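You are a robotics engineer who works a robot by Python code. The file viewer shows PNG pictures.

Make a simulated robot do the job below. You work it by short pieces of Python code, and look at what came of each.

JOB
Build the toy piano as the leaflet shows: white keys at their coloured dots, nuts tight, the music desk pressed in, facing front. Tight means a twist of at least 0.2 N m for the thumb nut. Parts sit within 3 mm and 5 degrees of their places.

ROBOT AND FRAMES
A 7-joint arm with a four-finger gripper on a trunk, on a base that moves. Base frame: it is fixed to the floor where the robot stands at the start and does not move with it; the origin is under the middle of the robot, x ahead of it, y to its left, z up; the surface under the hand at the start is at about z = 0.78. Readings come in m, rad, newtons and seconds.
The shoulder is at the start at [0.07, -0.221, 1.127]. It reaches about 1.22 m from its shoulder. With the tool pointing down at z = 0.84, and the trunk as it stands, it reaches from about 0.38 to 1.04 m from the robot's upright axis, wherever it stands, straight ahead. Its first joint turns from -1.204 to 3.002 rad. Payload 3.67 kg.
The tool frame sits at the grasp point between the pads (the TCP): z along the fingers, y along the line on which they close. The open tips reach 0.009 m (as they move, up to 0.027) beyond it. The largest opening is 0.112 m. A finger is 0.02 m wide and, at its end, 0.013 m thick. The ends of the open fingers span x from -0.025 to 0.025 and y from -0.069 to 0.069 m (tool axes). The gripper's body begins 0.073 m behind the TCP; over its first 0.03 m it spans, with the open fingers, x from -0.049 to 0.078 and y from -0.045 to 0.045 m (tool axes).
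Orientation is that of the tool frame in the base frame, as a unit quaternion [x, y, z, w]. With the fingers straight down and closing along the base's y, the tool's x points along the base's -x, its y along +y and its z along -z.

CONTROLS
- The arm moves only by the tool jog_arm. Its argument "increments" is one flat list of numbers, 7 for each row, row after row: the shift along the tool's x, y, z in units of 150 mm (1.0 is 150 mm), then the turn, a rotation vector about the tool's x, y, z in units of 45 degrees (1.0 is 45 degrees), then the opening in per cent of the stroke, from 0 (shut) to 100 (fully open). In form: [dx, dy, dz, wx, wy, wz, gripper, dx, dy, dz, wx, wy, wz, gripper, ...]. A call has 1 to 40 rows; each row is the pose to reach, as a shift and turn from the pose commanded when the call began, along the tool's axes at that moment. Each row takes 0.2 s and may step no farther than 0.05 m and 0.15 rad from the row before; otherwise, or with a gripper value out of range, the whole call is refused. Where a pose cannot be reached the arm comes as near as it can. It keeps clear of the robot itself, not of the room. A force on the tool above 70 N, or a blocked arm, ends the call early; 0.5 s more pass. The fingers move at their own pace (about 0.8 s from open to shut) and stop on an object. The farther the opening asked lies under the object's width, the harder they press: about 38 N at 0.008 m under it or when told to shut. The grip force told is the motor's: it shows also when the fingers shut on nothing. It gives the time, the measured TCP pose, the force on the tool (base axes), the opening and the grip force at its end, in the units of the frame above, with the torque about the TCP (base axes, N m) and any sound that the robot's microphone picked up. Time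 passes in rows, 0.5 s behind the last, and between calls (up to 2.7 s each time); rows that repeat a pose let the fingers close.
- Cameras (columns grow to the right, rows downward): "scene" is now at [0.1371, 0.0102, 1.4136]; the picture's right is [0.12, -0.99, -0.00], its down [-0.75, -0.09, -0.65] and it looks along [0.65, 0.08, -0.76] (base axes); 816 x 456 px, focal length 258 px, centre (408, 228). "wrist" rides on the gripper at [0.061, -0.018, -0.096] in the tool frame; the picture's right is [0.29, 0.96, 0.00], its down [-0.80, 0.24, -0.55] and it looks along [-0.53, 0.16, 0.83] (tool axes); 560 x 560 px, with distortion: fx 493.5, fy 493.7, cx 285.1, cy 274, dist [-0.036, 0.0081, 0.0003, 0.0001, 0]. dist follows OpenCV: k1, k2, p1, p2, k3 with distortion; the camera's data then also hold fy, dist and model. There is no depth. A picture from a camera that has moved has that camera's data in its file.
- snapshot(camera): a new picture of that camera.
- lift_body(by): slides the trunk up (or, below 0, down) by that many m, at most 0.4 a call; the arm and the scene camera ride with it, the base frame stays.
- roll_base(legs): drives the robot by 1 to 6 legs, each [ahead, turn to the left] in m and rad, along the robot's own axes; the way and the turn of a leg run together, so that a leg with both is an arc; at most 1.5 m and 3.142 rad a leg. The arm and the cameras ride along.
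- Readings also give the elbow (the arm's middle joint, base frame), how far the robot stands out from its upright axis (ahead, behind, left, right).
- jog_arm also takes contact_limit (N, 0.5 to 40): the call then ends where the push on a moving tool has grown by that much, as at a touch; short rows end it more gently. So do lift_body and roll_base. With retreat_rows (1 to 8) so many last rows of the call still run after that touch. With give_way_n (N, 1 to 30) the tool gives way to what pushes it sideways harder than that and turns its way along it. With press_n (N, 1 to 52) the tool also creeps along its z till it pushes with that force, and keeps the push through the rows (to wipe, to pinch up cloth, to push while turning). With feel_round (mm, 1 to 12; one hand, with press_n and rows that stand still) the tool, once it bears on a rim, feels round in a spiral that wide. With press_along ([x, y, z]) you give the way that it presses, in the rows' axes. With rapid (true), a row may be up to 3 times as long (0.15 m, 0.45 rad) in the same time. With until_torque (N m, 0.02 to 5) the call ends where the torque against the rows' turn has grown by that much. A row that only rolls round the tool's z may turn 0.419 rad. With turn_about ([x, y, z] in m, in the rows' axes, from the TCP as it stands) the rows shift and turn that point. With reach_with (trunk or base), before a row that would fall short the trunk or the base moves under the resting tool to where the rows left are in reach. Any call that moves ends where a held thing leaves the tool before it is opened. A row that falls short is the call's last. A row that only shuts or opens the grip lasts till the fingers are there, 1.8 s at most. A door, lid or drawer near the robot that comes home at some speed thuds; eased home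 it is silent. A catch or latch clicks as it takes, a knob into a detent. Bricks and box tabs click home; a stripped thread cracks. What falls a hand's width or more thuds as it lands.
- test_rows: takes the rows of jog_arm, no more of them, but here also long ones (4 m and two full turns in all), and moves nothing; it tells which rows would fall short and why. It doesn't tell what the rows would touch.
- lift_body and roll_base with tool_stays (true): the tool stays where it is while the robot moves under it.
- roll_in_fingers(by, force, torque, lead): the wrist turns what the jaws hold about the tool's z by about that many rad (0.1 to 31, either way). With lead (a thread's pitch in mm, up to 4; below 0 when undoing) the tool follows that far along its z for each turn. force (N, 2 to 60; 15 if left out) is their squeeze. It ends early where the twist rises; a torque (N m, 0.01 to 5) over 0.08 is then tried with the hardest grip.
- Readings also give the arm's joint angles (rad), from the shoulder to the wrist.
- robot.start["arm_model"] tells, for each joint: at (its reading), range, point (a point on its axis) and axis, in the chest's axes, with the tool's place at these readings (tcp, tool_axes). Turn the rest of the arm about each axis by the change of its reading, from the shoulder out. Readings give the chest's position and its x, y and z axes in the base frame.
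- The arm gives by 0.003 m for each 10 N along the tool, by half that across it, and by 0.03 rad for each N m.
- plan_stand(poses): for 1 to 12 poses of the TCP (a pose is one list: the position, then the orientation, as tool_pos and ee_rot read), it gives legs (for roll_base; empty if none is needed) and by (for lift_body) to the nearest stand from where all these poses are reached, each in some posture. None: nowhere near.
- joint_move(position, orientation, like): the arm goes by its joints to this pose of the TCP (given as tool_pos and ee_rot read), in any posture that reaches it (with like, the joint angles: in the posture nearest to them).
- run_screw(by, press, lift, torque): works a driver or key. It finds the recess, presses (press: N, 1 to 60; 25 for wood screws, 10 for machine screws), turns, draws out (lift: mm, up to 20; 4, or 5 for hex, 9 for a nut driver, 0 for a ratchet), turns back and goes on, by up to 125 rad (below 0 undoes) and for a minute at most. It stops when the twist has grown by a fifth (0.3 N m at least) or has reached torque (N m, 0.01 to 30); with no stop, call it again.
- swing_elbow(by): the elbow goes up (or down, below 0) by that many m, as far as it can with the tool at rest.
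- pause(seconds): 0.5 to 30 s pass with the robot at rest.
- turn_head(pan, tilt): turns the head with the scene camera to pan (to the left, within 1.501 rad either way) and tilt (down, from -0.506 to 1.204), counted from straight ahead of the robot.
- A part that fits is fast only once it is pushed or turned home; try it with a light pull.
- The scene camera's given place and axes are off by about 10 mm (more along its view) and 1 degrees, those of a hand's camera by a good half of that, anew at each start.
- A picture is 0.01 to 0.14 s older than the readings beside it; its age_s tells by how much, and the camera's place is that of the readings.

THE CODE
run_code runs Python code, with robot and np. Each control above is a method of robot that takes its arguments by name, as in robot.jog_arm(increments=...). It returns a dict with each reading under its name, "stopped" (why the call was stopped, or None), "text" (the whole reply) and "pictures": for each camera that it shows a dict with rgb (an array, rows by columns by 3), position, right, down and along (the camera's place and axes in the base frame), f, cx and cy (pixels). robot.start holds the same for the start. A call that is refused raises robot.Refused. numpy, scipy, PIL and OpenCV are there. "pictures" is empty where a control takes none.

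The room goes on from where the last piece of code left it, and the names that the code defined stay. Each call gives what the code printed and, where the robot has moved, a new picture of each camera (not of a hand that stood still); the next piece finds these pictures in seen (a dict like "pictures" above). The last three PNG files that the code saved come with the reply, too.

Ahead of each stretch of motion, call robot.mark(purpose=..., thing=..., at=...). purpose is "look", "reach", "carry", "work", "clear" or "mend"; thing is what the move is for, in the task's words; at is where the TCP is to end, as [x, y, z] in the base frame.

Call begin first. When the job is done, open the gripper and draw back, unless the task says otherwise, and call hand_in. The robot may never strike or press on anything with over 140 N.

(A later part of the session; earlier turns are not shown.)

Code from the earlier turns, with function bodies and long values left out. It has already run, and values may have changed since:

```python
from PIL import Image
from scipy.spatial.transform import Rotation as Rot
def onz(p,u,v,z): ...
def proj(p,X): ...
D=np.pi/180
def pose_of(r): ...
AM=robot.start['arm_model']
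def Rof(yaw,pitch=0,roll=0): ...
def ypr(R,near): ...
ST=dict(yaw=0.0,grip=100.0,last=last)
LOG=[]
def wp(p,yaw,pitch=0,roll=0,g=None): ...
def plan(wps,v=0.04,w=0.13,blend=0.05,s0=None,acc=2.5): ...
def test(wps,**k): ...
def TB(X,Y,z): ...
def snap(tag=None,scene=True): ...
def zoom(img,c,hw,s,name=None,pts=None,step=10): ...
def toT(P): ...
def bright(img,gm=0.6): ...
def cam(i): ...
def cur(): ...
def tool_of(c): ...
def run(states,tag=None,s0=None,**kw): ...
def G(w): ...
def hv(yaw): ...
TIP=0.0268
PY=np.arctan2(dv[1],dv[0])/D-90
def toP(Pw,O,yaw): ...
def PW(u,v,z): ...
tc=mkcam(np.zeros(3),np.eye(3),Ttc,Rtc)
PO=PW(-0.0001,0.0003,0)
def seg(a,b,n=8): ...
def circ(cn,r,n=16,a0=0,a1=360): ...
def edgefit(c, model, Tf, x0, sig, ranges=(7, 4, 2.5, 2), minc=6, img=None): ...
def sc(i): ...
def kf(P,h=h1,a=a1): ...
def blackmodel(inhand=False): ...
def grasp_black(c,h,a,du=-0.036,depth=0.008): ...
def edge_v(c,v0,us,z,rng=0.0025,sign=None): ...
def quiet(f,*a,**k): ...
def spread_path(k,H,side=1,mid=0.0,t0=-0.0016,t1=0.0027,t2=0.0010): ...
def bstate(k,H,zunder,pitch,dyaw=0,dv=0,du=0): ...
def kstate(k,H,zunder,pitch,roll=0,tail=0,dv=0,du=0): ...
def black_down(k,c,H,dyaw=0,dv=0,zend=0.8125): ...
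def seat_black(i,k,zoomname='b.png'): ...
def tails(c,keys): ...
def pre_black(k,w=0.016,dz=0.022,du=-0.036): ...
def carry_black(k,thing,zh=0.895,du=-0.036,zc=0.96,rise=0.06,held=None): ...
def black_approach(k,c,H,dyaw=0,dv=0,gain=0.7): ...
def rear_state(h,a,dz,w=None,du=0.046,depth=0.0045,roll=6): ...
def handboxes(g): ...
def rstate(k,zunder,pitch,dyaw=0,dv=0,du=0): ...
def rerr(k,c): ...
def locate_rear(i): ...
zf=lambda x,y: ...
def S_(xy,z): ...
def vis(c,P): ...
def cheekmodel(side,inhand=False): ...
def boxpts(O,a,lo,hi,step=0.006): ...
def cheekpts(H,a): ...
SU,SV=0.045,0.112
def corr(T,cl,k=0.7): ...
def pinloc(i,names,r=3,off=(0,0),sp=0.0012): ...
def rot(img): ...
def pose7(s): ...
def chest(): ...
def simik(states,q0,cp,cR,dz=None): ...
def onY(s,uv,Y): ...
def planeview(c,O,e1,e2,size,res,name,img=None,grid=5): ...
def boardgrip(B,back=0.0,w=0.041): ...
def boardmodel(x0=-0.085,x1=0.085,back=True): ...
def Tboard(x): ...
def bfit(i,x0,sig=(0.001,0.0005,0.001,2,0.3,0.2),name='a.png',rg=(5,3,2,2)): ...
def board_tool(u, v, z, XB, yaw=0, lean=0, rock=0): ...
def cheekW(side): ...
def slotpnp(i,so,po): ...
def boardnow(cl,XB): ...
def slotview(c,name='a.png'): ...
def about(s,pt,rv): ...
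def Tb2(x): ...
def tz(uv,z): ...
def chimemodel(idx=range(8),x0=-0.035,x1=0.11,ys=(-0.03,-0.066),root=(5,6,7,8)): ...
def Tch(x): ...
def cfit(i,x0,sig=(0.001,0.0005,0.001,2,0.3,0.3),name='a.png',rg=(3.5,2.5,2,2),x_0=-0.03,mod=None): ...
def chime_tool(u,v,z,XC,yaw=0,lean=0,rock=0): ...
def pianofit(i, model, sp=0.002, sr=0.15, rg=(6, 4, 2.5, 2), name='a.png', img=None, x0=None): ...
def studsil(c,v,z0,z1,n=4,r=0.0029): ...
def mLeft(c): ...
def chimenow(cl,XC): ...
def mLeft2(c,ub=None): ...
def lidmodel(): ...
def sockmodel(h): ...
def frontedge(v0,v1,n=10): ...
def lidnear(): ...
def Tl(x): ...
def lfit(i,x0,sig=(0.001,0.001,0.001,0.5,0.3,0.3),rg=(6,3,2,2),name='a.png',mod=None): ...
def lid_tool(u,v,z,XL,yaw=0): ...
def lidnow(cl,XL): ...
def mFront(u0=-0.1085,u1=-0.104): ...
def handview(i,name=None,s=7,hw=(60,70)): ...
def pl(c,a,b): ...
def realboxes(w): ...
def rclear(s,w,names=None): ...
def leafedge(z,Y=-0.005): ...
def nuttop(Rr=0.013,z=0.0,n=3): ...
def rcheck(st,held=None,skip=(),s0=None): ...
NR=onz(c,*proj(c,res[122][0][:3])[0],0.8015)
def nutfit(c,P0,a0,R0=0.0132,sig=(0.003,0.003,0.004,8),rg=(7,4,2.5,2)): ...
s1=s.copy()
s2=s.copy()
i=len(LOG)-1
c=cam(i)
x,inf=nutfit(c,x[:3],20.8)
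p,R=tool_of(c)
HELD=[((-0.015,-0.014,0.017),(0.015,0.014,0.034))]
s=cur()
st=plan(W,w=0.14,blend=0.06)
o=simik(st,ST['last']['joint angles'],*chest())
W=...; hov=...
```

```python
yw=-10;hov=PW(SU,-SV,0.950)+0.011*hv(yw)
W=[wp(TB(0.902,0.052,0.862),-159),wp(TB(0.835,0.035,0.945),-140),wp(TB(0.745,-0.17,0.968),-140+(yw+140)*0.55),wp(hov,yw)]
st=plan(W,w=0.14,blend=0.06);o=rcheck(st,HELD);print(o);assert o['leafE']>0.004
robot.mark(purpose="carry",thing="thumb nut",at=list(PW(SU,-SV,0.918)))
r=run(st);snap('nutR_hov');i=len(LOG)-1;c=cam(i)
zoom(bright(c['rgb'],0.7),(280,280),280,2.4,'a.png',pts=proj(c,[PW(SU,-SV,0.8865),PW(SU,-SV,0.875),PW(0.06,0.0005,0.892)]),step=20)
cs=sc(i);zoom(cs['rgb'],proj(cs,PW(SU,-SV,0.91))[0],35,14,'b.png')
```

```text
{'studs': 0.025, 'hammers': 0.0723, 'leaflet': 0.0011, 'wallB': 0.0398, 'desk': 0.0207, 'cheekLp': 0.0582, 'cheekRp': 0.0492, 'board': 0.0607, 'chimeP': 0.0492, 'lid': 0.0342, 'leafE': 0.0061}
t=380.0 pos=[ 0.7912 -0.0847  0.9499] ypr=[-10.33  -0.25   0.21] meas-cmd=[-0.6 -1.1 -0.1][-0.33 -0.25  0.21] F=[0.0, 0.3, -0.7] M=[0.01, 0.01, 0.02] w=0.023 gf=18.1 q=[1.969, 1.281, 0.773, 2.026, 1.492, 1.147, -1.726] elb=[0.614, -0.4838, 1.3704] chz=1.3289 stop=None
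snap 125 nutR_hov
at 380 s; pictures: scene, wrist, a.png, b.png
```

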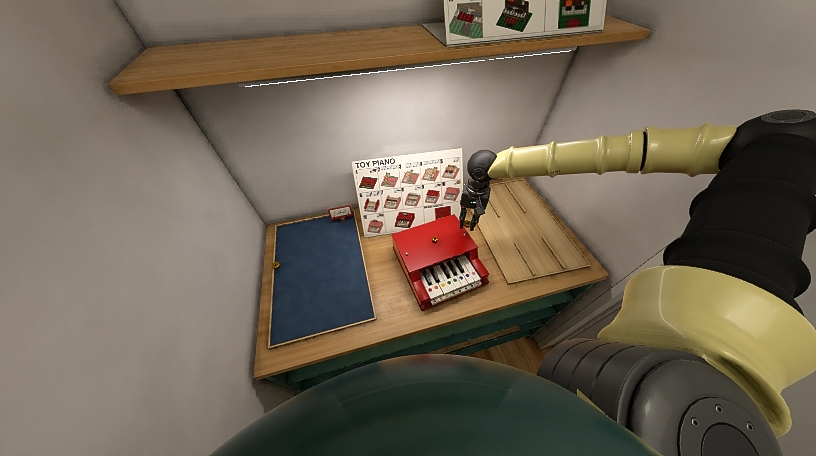

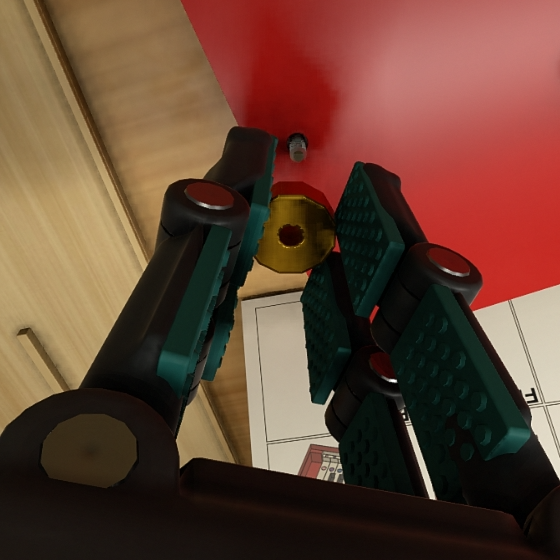

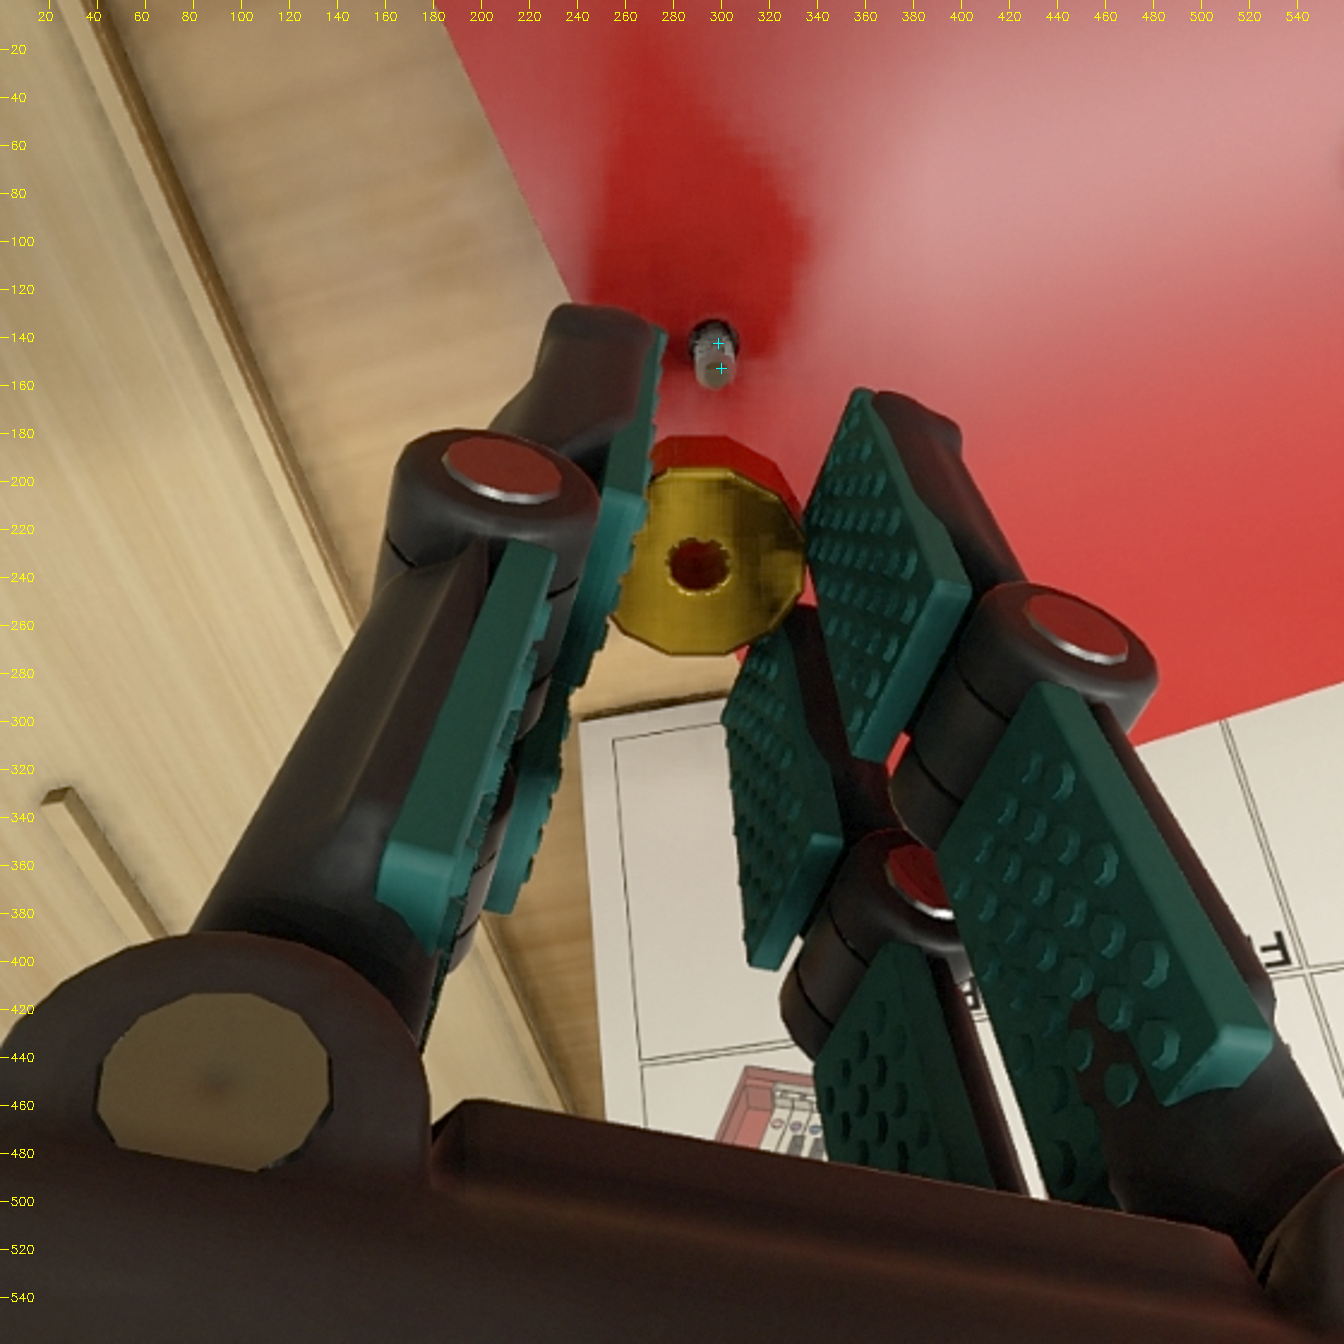

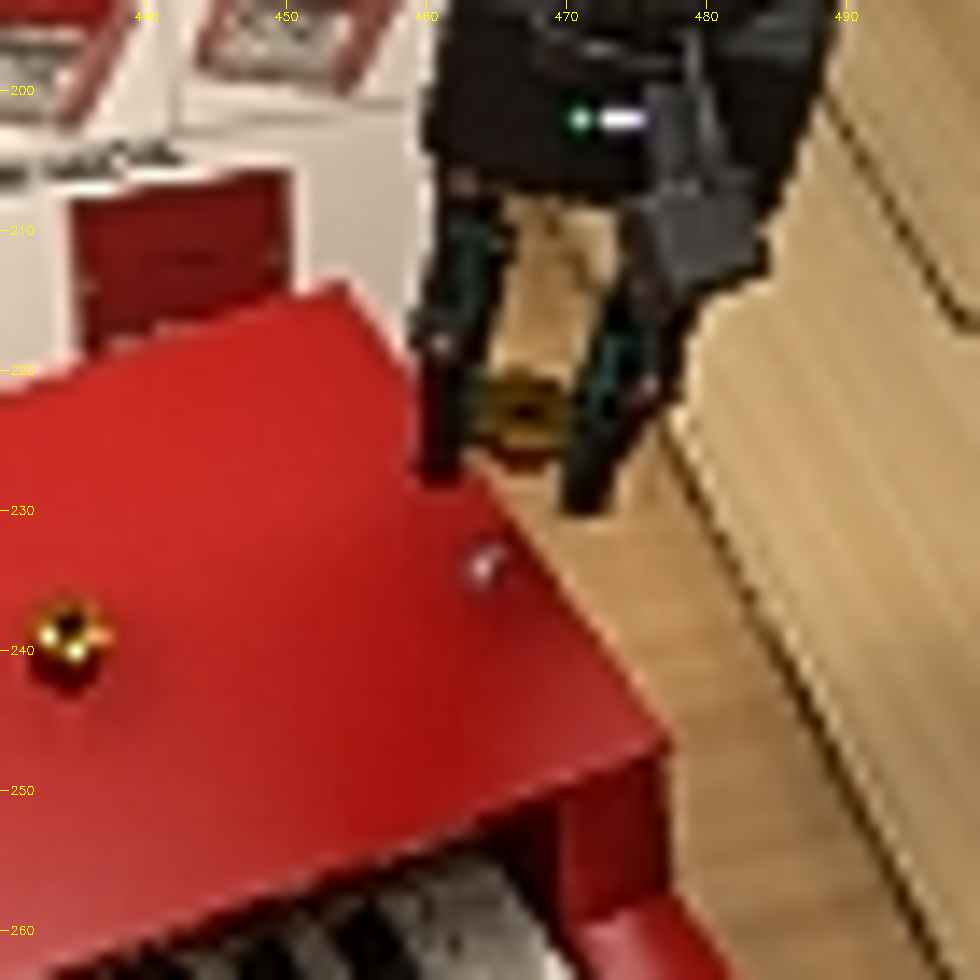

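```python
def tcam(i):
    c=dict(tc);c['rgb']=LOG[i]['wrist']['rgb'];return c
def nutvis(Rr,ks,hole=True,low=(),H=0.0087):
    V=[np.array([Rr*np.cos(k*30*D),Rr*np.sin(k*30*D),0]) for k in range(13)];m=[]
    for k in ks: a,b=V[k],V[k+1];m+=seg(a+(b-a)*0.2,a+(b-a)*0.8,4)
    for k in low: a,b=V[k]+[0,0,H],V[k+1]+[0,0,H];m+=seg(a+(b-a)*0.2,a+(b-a)*0.8,4)
    return m
def Tn(x): return (Rot.from_rotvec(np.r_[x[4:6],0]*D)*Rot.from_euler('z',x[3]*D)).as_matrix(),x[:3]
ims=[]
for k in (123,124,125):
    c=tcam(k)
    x,inf=edgefit(c,nutvis(0.0133,(11,0,1,2,3,4,5,6,7),low=(11,0,1)),Tn,np.r_[0.0012,0,0.019,0 if k==123 else -4,0,0],[0.002,0.002,0.003,6,3,3],ranges=(4,2.5,2),minc=3)
    print(k,x[:3]*1000,x[3:],inf['n'],inf['med'],inf['bad'],inf['sd']*[1e3,1e3,1e3,1,1,1])
    w=LOG[k]['r']['gripper_width']/2
    pad=[[xx,sy*w,zz] for xx in(0.025,0.005,-0.005,-0.025) for sy in(1,-1) for zz in(TIP,0.019,0.01,0)]
    ims.append(zoom(bright(c['rgb'],0.55),(295,232),(60,90),6,None,pts=list(inf['uv'])+list(proj(c,pad)),step=20))
Image.fromarray(np.hstack(ims[::2])).save('a.png')
c=cam(125);zoom(bright(c['rgb'],0.6),(297,147),22,20,'b.png',step=5)
```

```text
123 [ 2.0753 -0.4384 17.0124] [-0.238   0.0703  1.128 ] 48 0.13576462591133237 0 [0.1197 0.0762 0.2429 0.6897 0.5276 0.3273]
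124 [ 1.7475 -0.7248 17.7982] [-3.0525 -1.3093  0.8686] 47 0.1379721006637308 7 [0.116  0.0906 0.2523 0.8093 0.8127 0.3962]
125 [ 1.4649 -0.5186 18.0468] [-2.2194  0.7391  1.5037] 48 0.20715898805443012 7 [0.1171 0.097  0.2565 0.8108 0.7356 0.4196]
at 380 s; pictures: a.png, b.png
```

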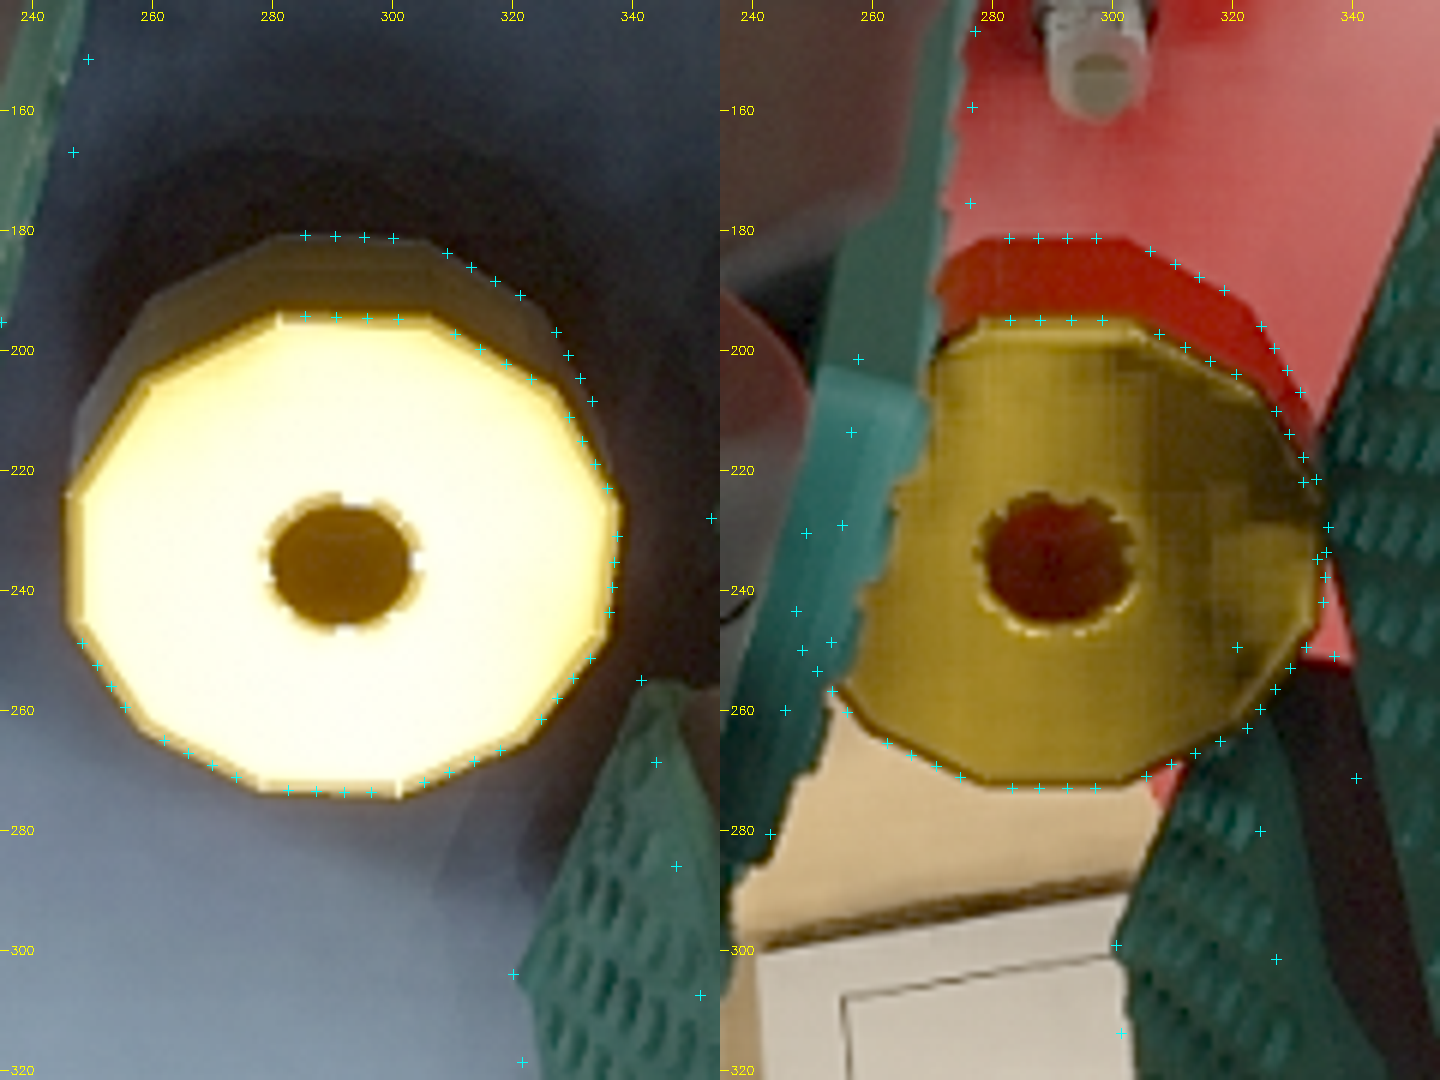

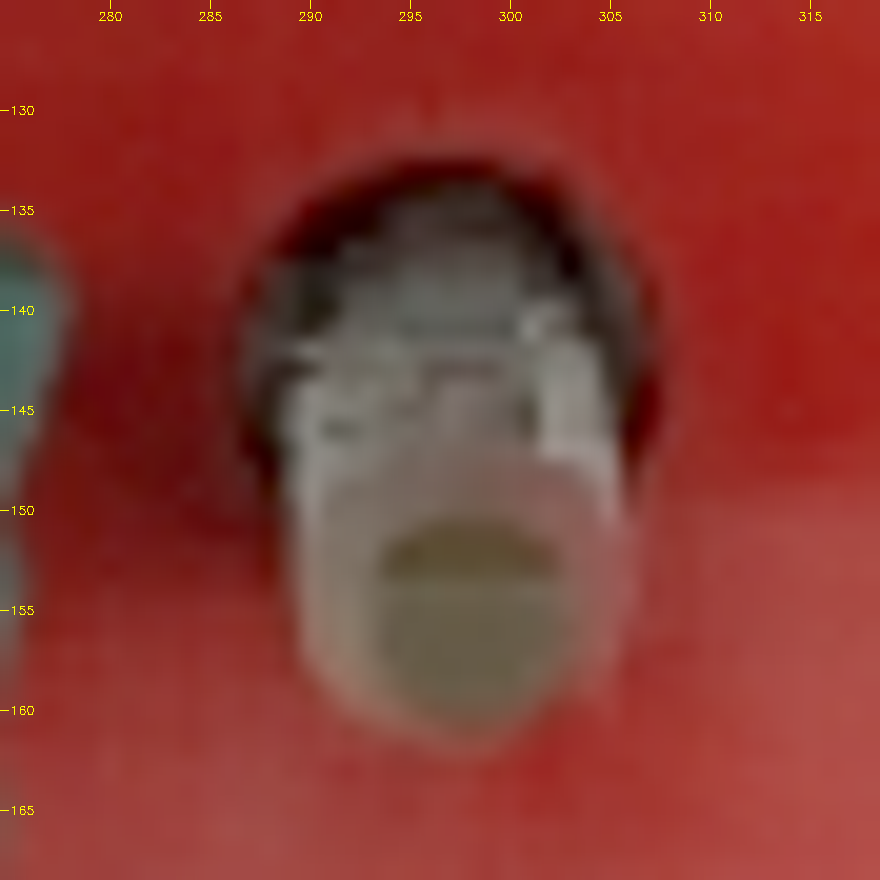

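```python
NT=np.array([0.00075,-0.0003,0.0194]);NB=NT+[0,0,0.0133]
c=cam(125);S=onz(c,297.9,155.7,0.8865);print('stud',toP(S,PO,PY))
def lidfit(c,parts):
    # measure lid edges (in this camera's world) as points in the piano frame
    out=[]
    for a,b,n in parts:
        m=seg(a,b,n);RP=Rot.from_euler('z',PY*D).as_matrix();t=np.array(b)-a;t/=np.linalg.norm(t);nr=np.array([-t[1],t[0],0]);md=(np.array(a)+b)/2
        def Tf(x):
            Q=Rot.from_euler('z',x[1]*D).as_matrix();return RP@Q,PO+RP@(md+nr*x[0]-Q@md)
        x,inf=edgefit(c,m,Tf,np.zeros(2),[0.004,0.5],ranges=(9,4,2.5,2));print(x*[1000,1],inf['n'],inf['med'],inf['bad']);out.append((x,nr,md,inf))
    return out
print(toP([onz(c,u,v,0.875) for u,v in((185,10),(236,122),(478,308),(555,286))],PO,PY))
```

```text
stud [ 0.0456 -0.1131  0.8865]
[[-0.0104 -0.13    0.875 ]
 [ 0.0291 -0.1304  0.875 ]
 [ 0.1492 -0.0639  0.875 ]
 [ 0.1503 -0.0291  0.875 ]]
at 380 s; pictures: none, as the robot has not moved
```

```python
o=lidfit(c,[(np.array([-0.012,-0.1302,0.875]),np.array([0.028,-0.1302,0.875]),14),(np.array([0.1497,-0.063,0.875]),np.array([0.1497,-0.03,0.875]),12)])
def adj(o,k,a,b,n):
    x,nr,md,_=o[k];Q=Rot.from_euler('z',x[1]*D).as_matrix();f=lambda P:Q@(np.array(P)-md)+md+nr*x[0];return seg(f(a),f(b),n)
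mR=adj(o,0,[-0.005,-0.1302,0.875],[0.03,-0.1302,0.875],14)+adj(o,1,[0.1497,-0.066,0.875],[0.1497,-0.035,0.875],12)
def nutpose(S,h,yw):
    R=Rof(yw*D);return wp(S+[0,0,h]-R@NB,yw,g=ST['grip'])
T=nutpose(S,0.0035,-10);s=corr(T,c)
mid=s.copy();mid[2]+=0.010
r=run(plan([mid,s],v=0.012,blend=0.01));snap('nutR_al');i=len(LOG)-1
cl=pianofit(i,mR,sp=0.001,sr=0.1);p,R=tool_of(cl);print('nut bottom - stud tip',(p+R@NB-S)*1000,ypr(R,0)/D)
p,R=tool_of(cam(i));print('by readings',(p+R@NB-S)*1000)
```

```text
[ 0.0169 -0.2243] 14 0.06150416962986022 0
[ 0.0037 -0.097 ] 12 0.030210331768390337 0
delta [ -8.3   2.6 -27.3] [ 0.18  0.21 -0.16]
t=381.5 pos=[ 0.7833 -0.0825  0.9215] ypr=[-9.87 -0.02  0.23] meas-cmd=[-0.2 -1.5 -1.2][-0.05 -0.23  0.39] F=[-0.2, -0.9, 0.6] M=[-0.01, -0.03, 0.0] w=0.023 gf=18.7 q=[1.899, 1.267, 0.784, 2.025, 1.445, 1.1, -1.702] elb=[0.6202, -0.4771, 1.3614] chz=1.3301 stop=None
snap 126 nutR_al
fit [0.23 0.55 0.43] [ 0.02 -0.01 -0.03] {'n': 22, 'N': 26, 'med': 0.055161607379485444, 'bad': 2} sd [0.79 0.29 0.73]
nut bottom - stud tip [1.1774 0.1713 2.2221] [-9.8131 -0.1196  0.339 ]
by readings [ 0.9398 -0.3913  1.7881]
at 382 s; pictures: scene, wrist, a.png
```

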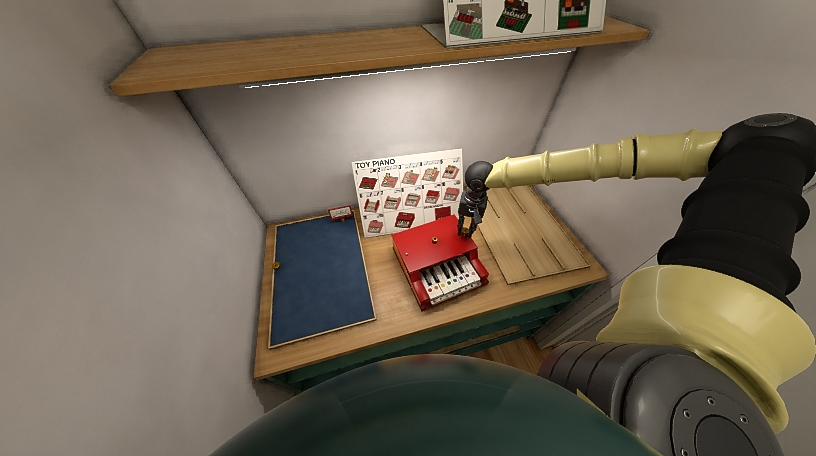

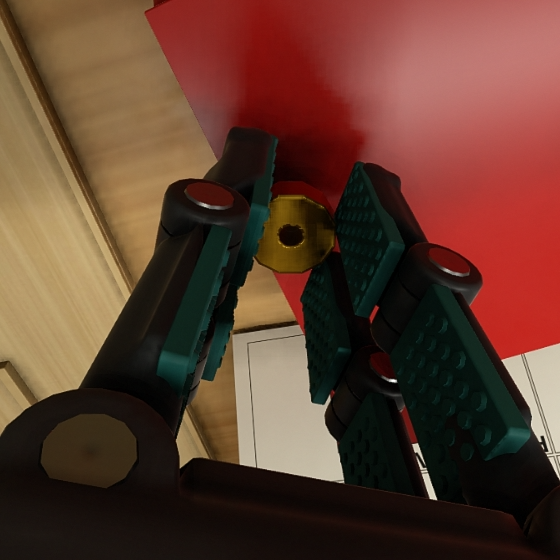

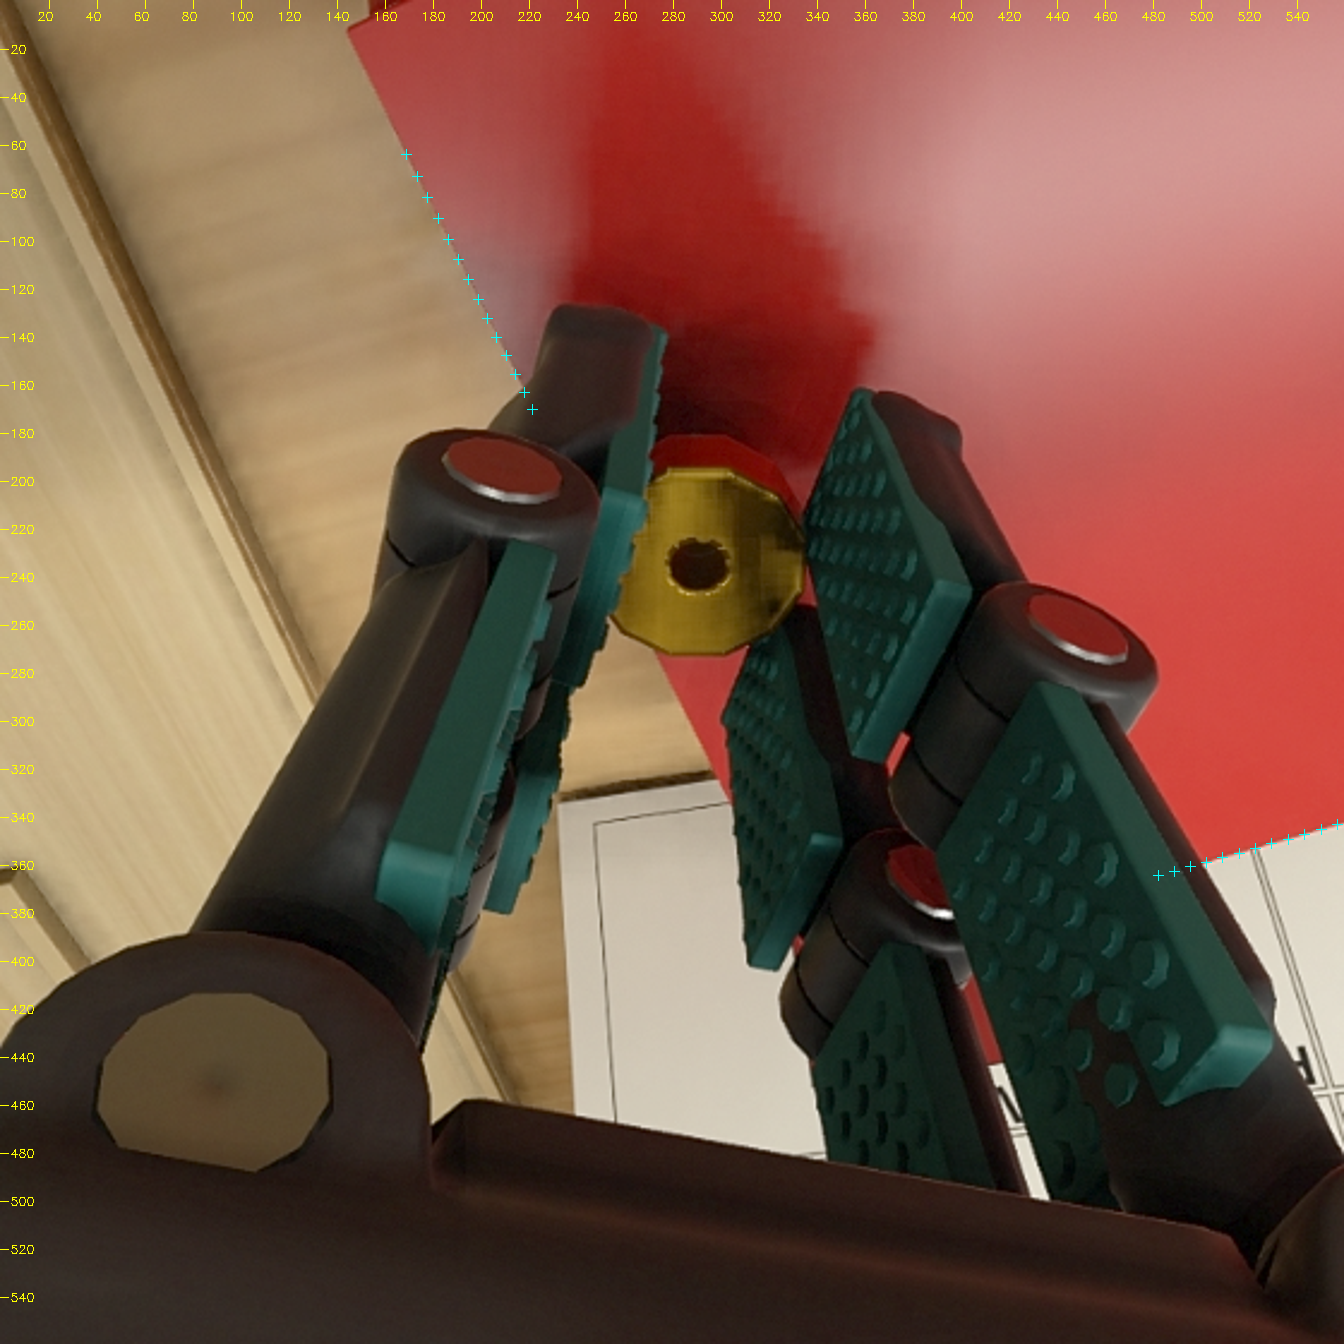

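```python
ZL=0.875
def Lm(parts): return sum([seg([a[0],a[1],ZL],[b[0],b[1],ZL],n) for a,b,n in parts],[])
c=cam(126);print(toP([onz(c,u,v,ZL) for u,v in((145,11.5),(160,4),(215,152),(275,275),(300,330),(505,358),(558,343))],PO,PY))
m125=Lm([((-0.012,-0.130),(0.028,-0.130),14),((0.150,-0.063),(0.150,-0.03),12)])+circ([SU,-SV,ZL],0.0036,7,110,290)
c5=pianofit(125,m125,sp=0.0015,sr=0.15,name='b.png');S5=onz(c5,297.9,155.7,0.8865);print('stud in lid frame',toP(S5,PO,PY))
m126=Lm([((-0.018,-0.130),(0.022,-0.130),14),((0.073,-0.130),(0.098,-0.130),6),((0.150,-0.056),(0.150,-0.036),10),((-0.020,-0.129),(-0.020,-0.123),6)])
cl=pianofit(126,m126,sp=0.0015,sr=0.15);p,R=tool_of(cl);print('nut bottom - stud tip',(p+R@NB-S5)*1000,ypr(R,0)/D)
```

```text
[[-0.0199 -0.1299  0.875 ]
 [-0.0199 -0.1252  0.875 ]
 [ 0.0231 -0.1298  0.875 ]
 [ 0.0734 -0.1301  0.875 ]
 [ 0.1014 -0.131   0.875 ]
 [ 0.1486 -0.0569  0.875 ]
 [ 0.1487 -0.0351  0.875 ]]
fit [0.06 0.78 0.67] [-0.05  0.07  0.37] {'n': 33, 'N': 33, 'med': 0.0865929360015743, 'bad': 3} sd [0.24 0.23 0.48]
stud in lid frame [ 0.0461 -0.1125  0.8865]
fit [-0.19  0.69  1.01] [ 0.02 -0.01 -0.  ] {'n': 34, 'N': 36, 'med': 0.08236155457994872, 'bad': 0} sd [0.13 0.2  0.29]
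nut bottom - stud tip [ 0.5489 -0.4099  2.7991] [-9.7836 -0.1253  0.3397]
at 382 s; pictures: b.png, a.png
```

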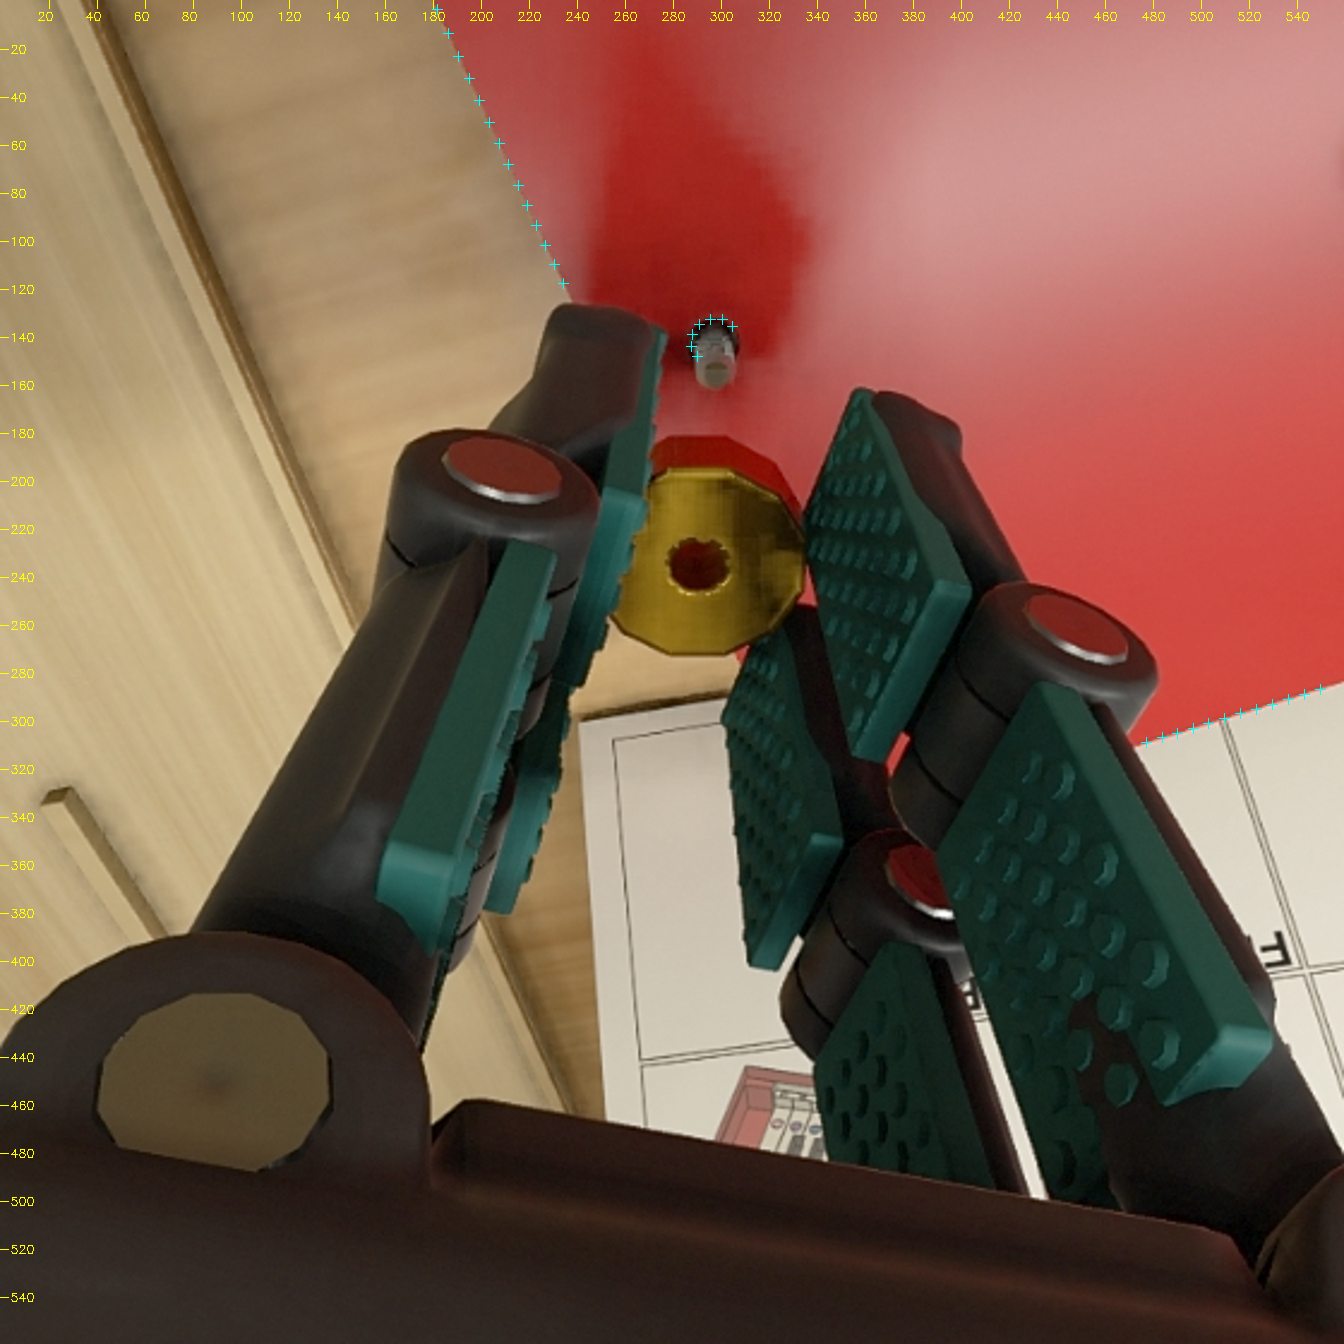

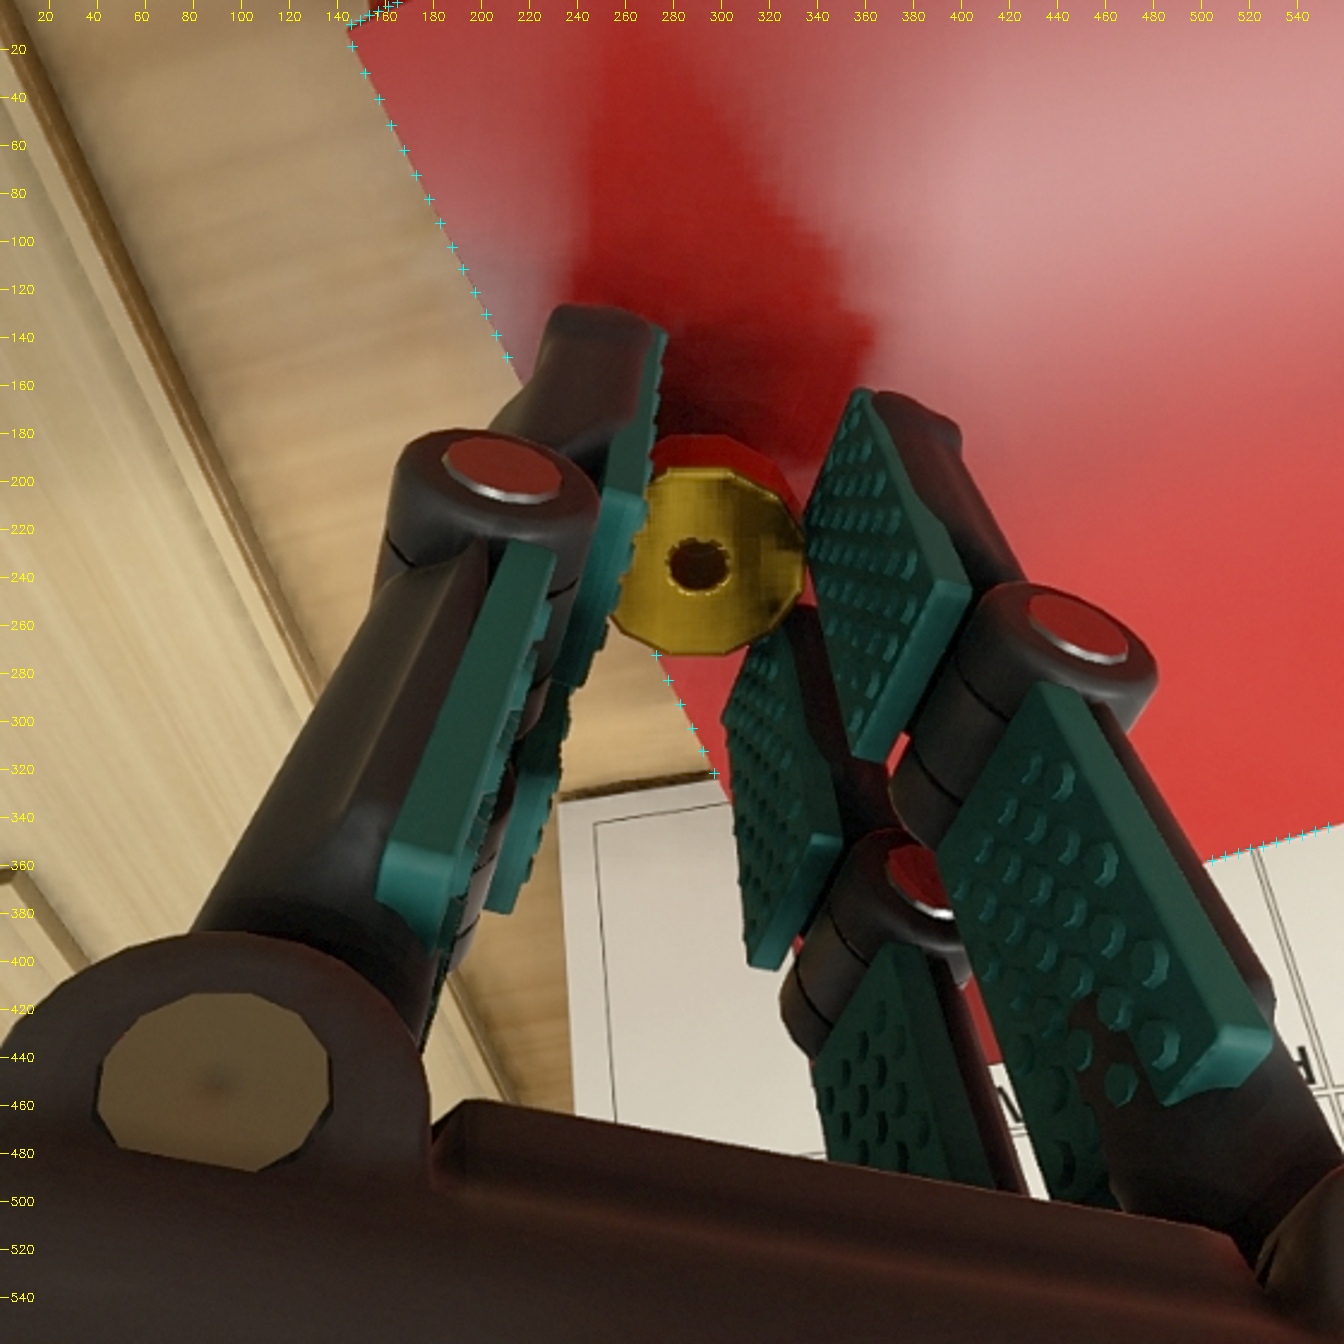

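```python
s0=cur();s=s0.copy();s[:2]+=[-0.0007,0.0003];s[5]-=0.2*D
st=[]
for dz in (0.0005,0.0012,0.002,0.003,0.004,0.005,0.006,0.007):
    q=s.copy();q[2]-=dz;st.append(q)
r=run(st,contact_limit=3);snap('nutR_on');i=len(LOG)-1
cl=pianofit(i,m126,sp=0.0015,sr=0.15);p,R=tool_of(cl);print('nut bottom - stud tip',(p+R@NB-S5)*1000,ypr(R,0)/D)
def inhand(k,x0=None):
    c=tcam(k);x,inf=edgefit(c,nutvis(0.0133,(11,0,1,2,3,4,5,6),low=(11,0,1)),Tn,np.r_[0.0015,-0.0005,0.018,-2.2,0,0] if x0 is None else x0,[0.002,0.002,0.003,6,3,3],ranges=(4,2.5,2),minc=3)
    print('nut in hand',np.round(x[:3]*1000,2),np.round(x[3:],1),inf['n'],round(inf['med'],2),inf['bad']);return x,inf
inhand(126);inhand(i);
```

```text
t=383.6 pos=[ 0.7809 -0.0815  0.9145] ypr=[-9.87 -0.03  0.34] meas-cmd=[-1.9 -0.8 -1.2][-0.05 -0.24  0.71] F=[1.1, 0.4, -0.7] M=[0.01, -0.03, -0.04] w=0.023 gf=18.5 q=[1.89, 1.264, 0.778, 2.023, 1.436, 1.086, -1.695] elb=[0.6196, -0.4795, 1.3613] chz=1.3301 stop=None
snap 127 nutR_on
fit [ 0.93 -0.33  0.6 ] [-0.   -0.    0.03] {'n': 35, 'N': 36, 'med': 0.06868013584198779, 'bad': 0} sd [0.11 0.18 0.28]
nut bottom - stud tip [-0.7108 -0.5175 -4.2527] [-9.8055 -0.0435  0.4132]
nut in hand [ 2.   -1.12 16.92] [-2.2 -0.5  2.3] 44 0.22 10
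nut in hand [ 0.75 -0.51 19.95] [-2.3 -0.5  2.6] 44 0.15 3
at 384 s; pictures: scene, wrist, a.png
```

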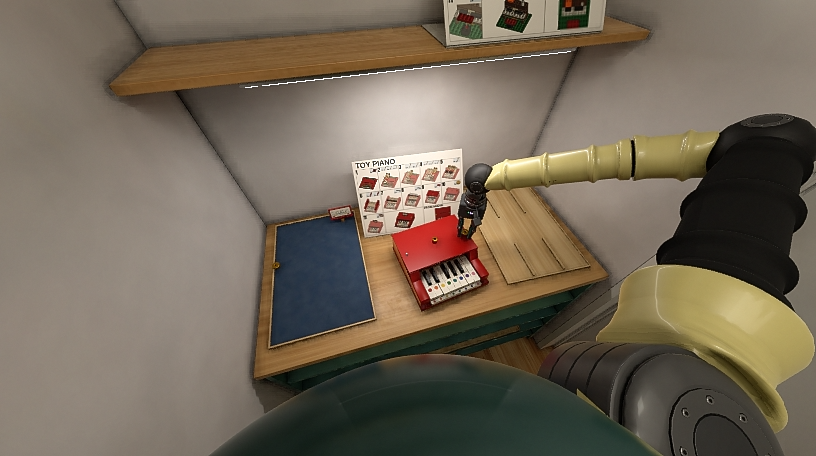

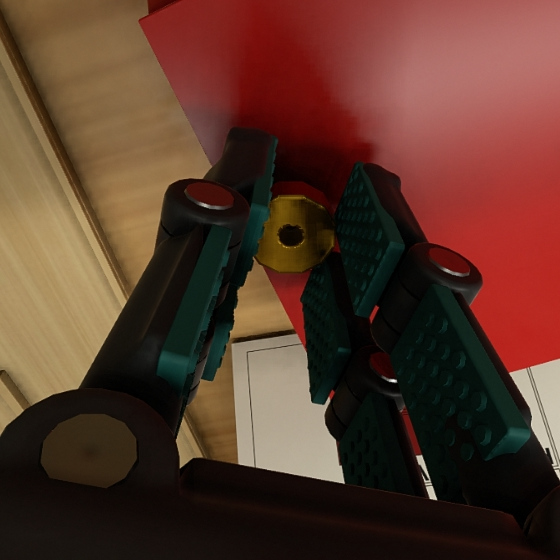

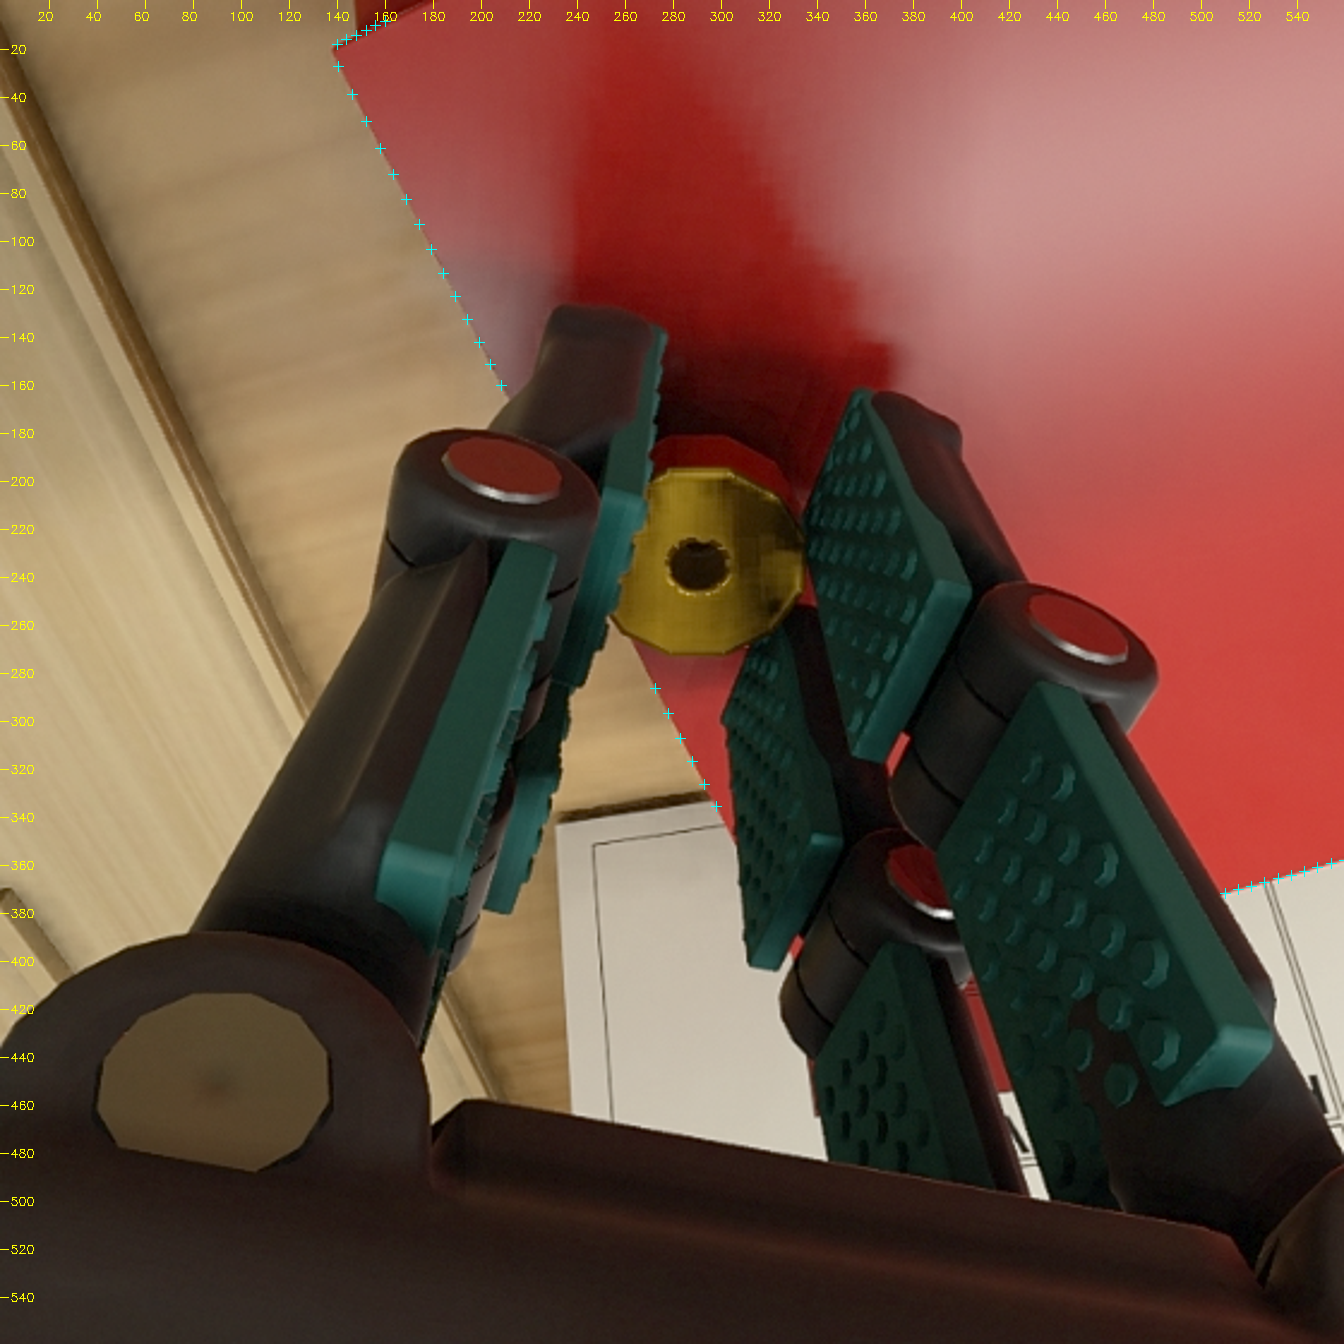

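```python
cs=sc(127);a=zoom(bright(cs['rgb'],0.7),proj(cs,NR)[0],20,16,None);b=zoom(bright(cs['rgb'],0.7),proj(cs,PW(SU,-SV,0.89))[0],20,16,None)
Image.fromarray(np.hstack([a,b])).save('a.png')
Image.fromarray(np.hstack([zoom(bright(LOG[k]['wrist']['rgb'],0.45),(290,225),(30,50),8,None) for k in(125,126,127)])).save('b.png')
c=cam(3);zoom(LOG[3]['wrist']['rgb'],(190,235),(35,40),12,'c.png')
```

```text
at 384 s; pictures: a.png, b.png, c.png
```

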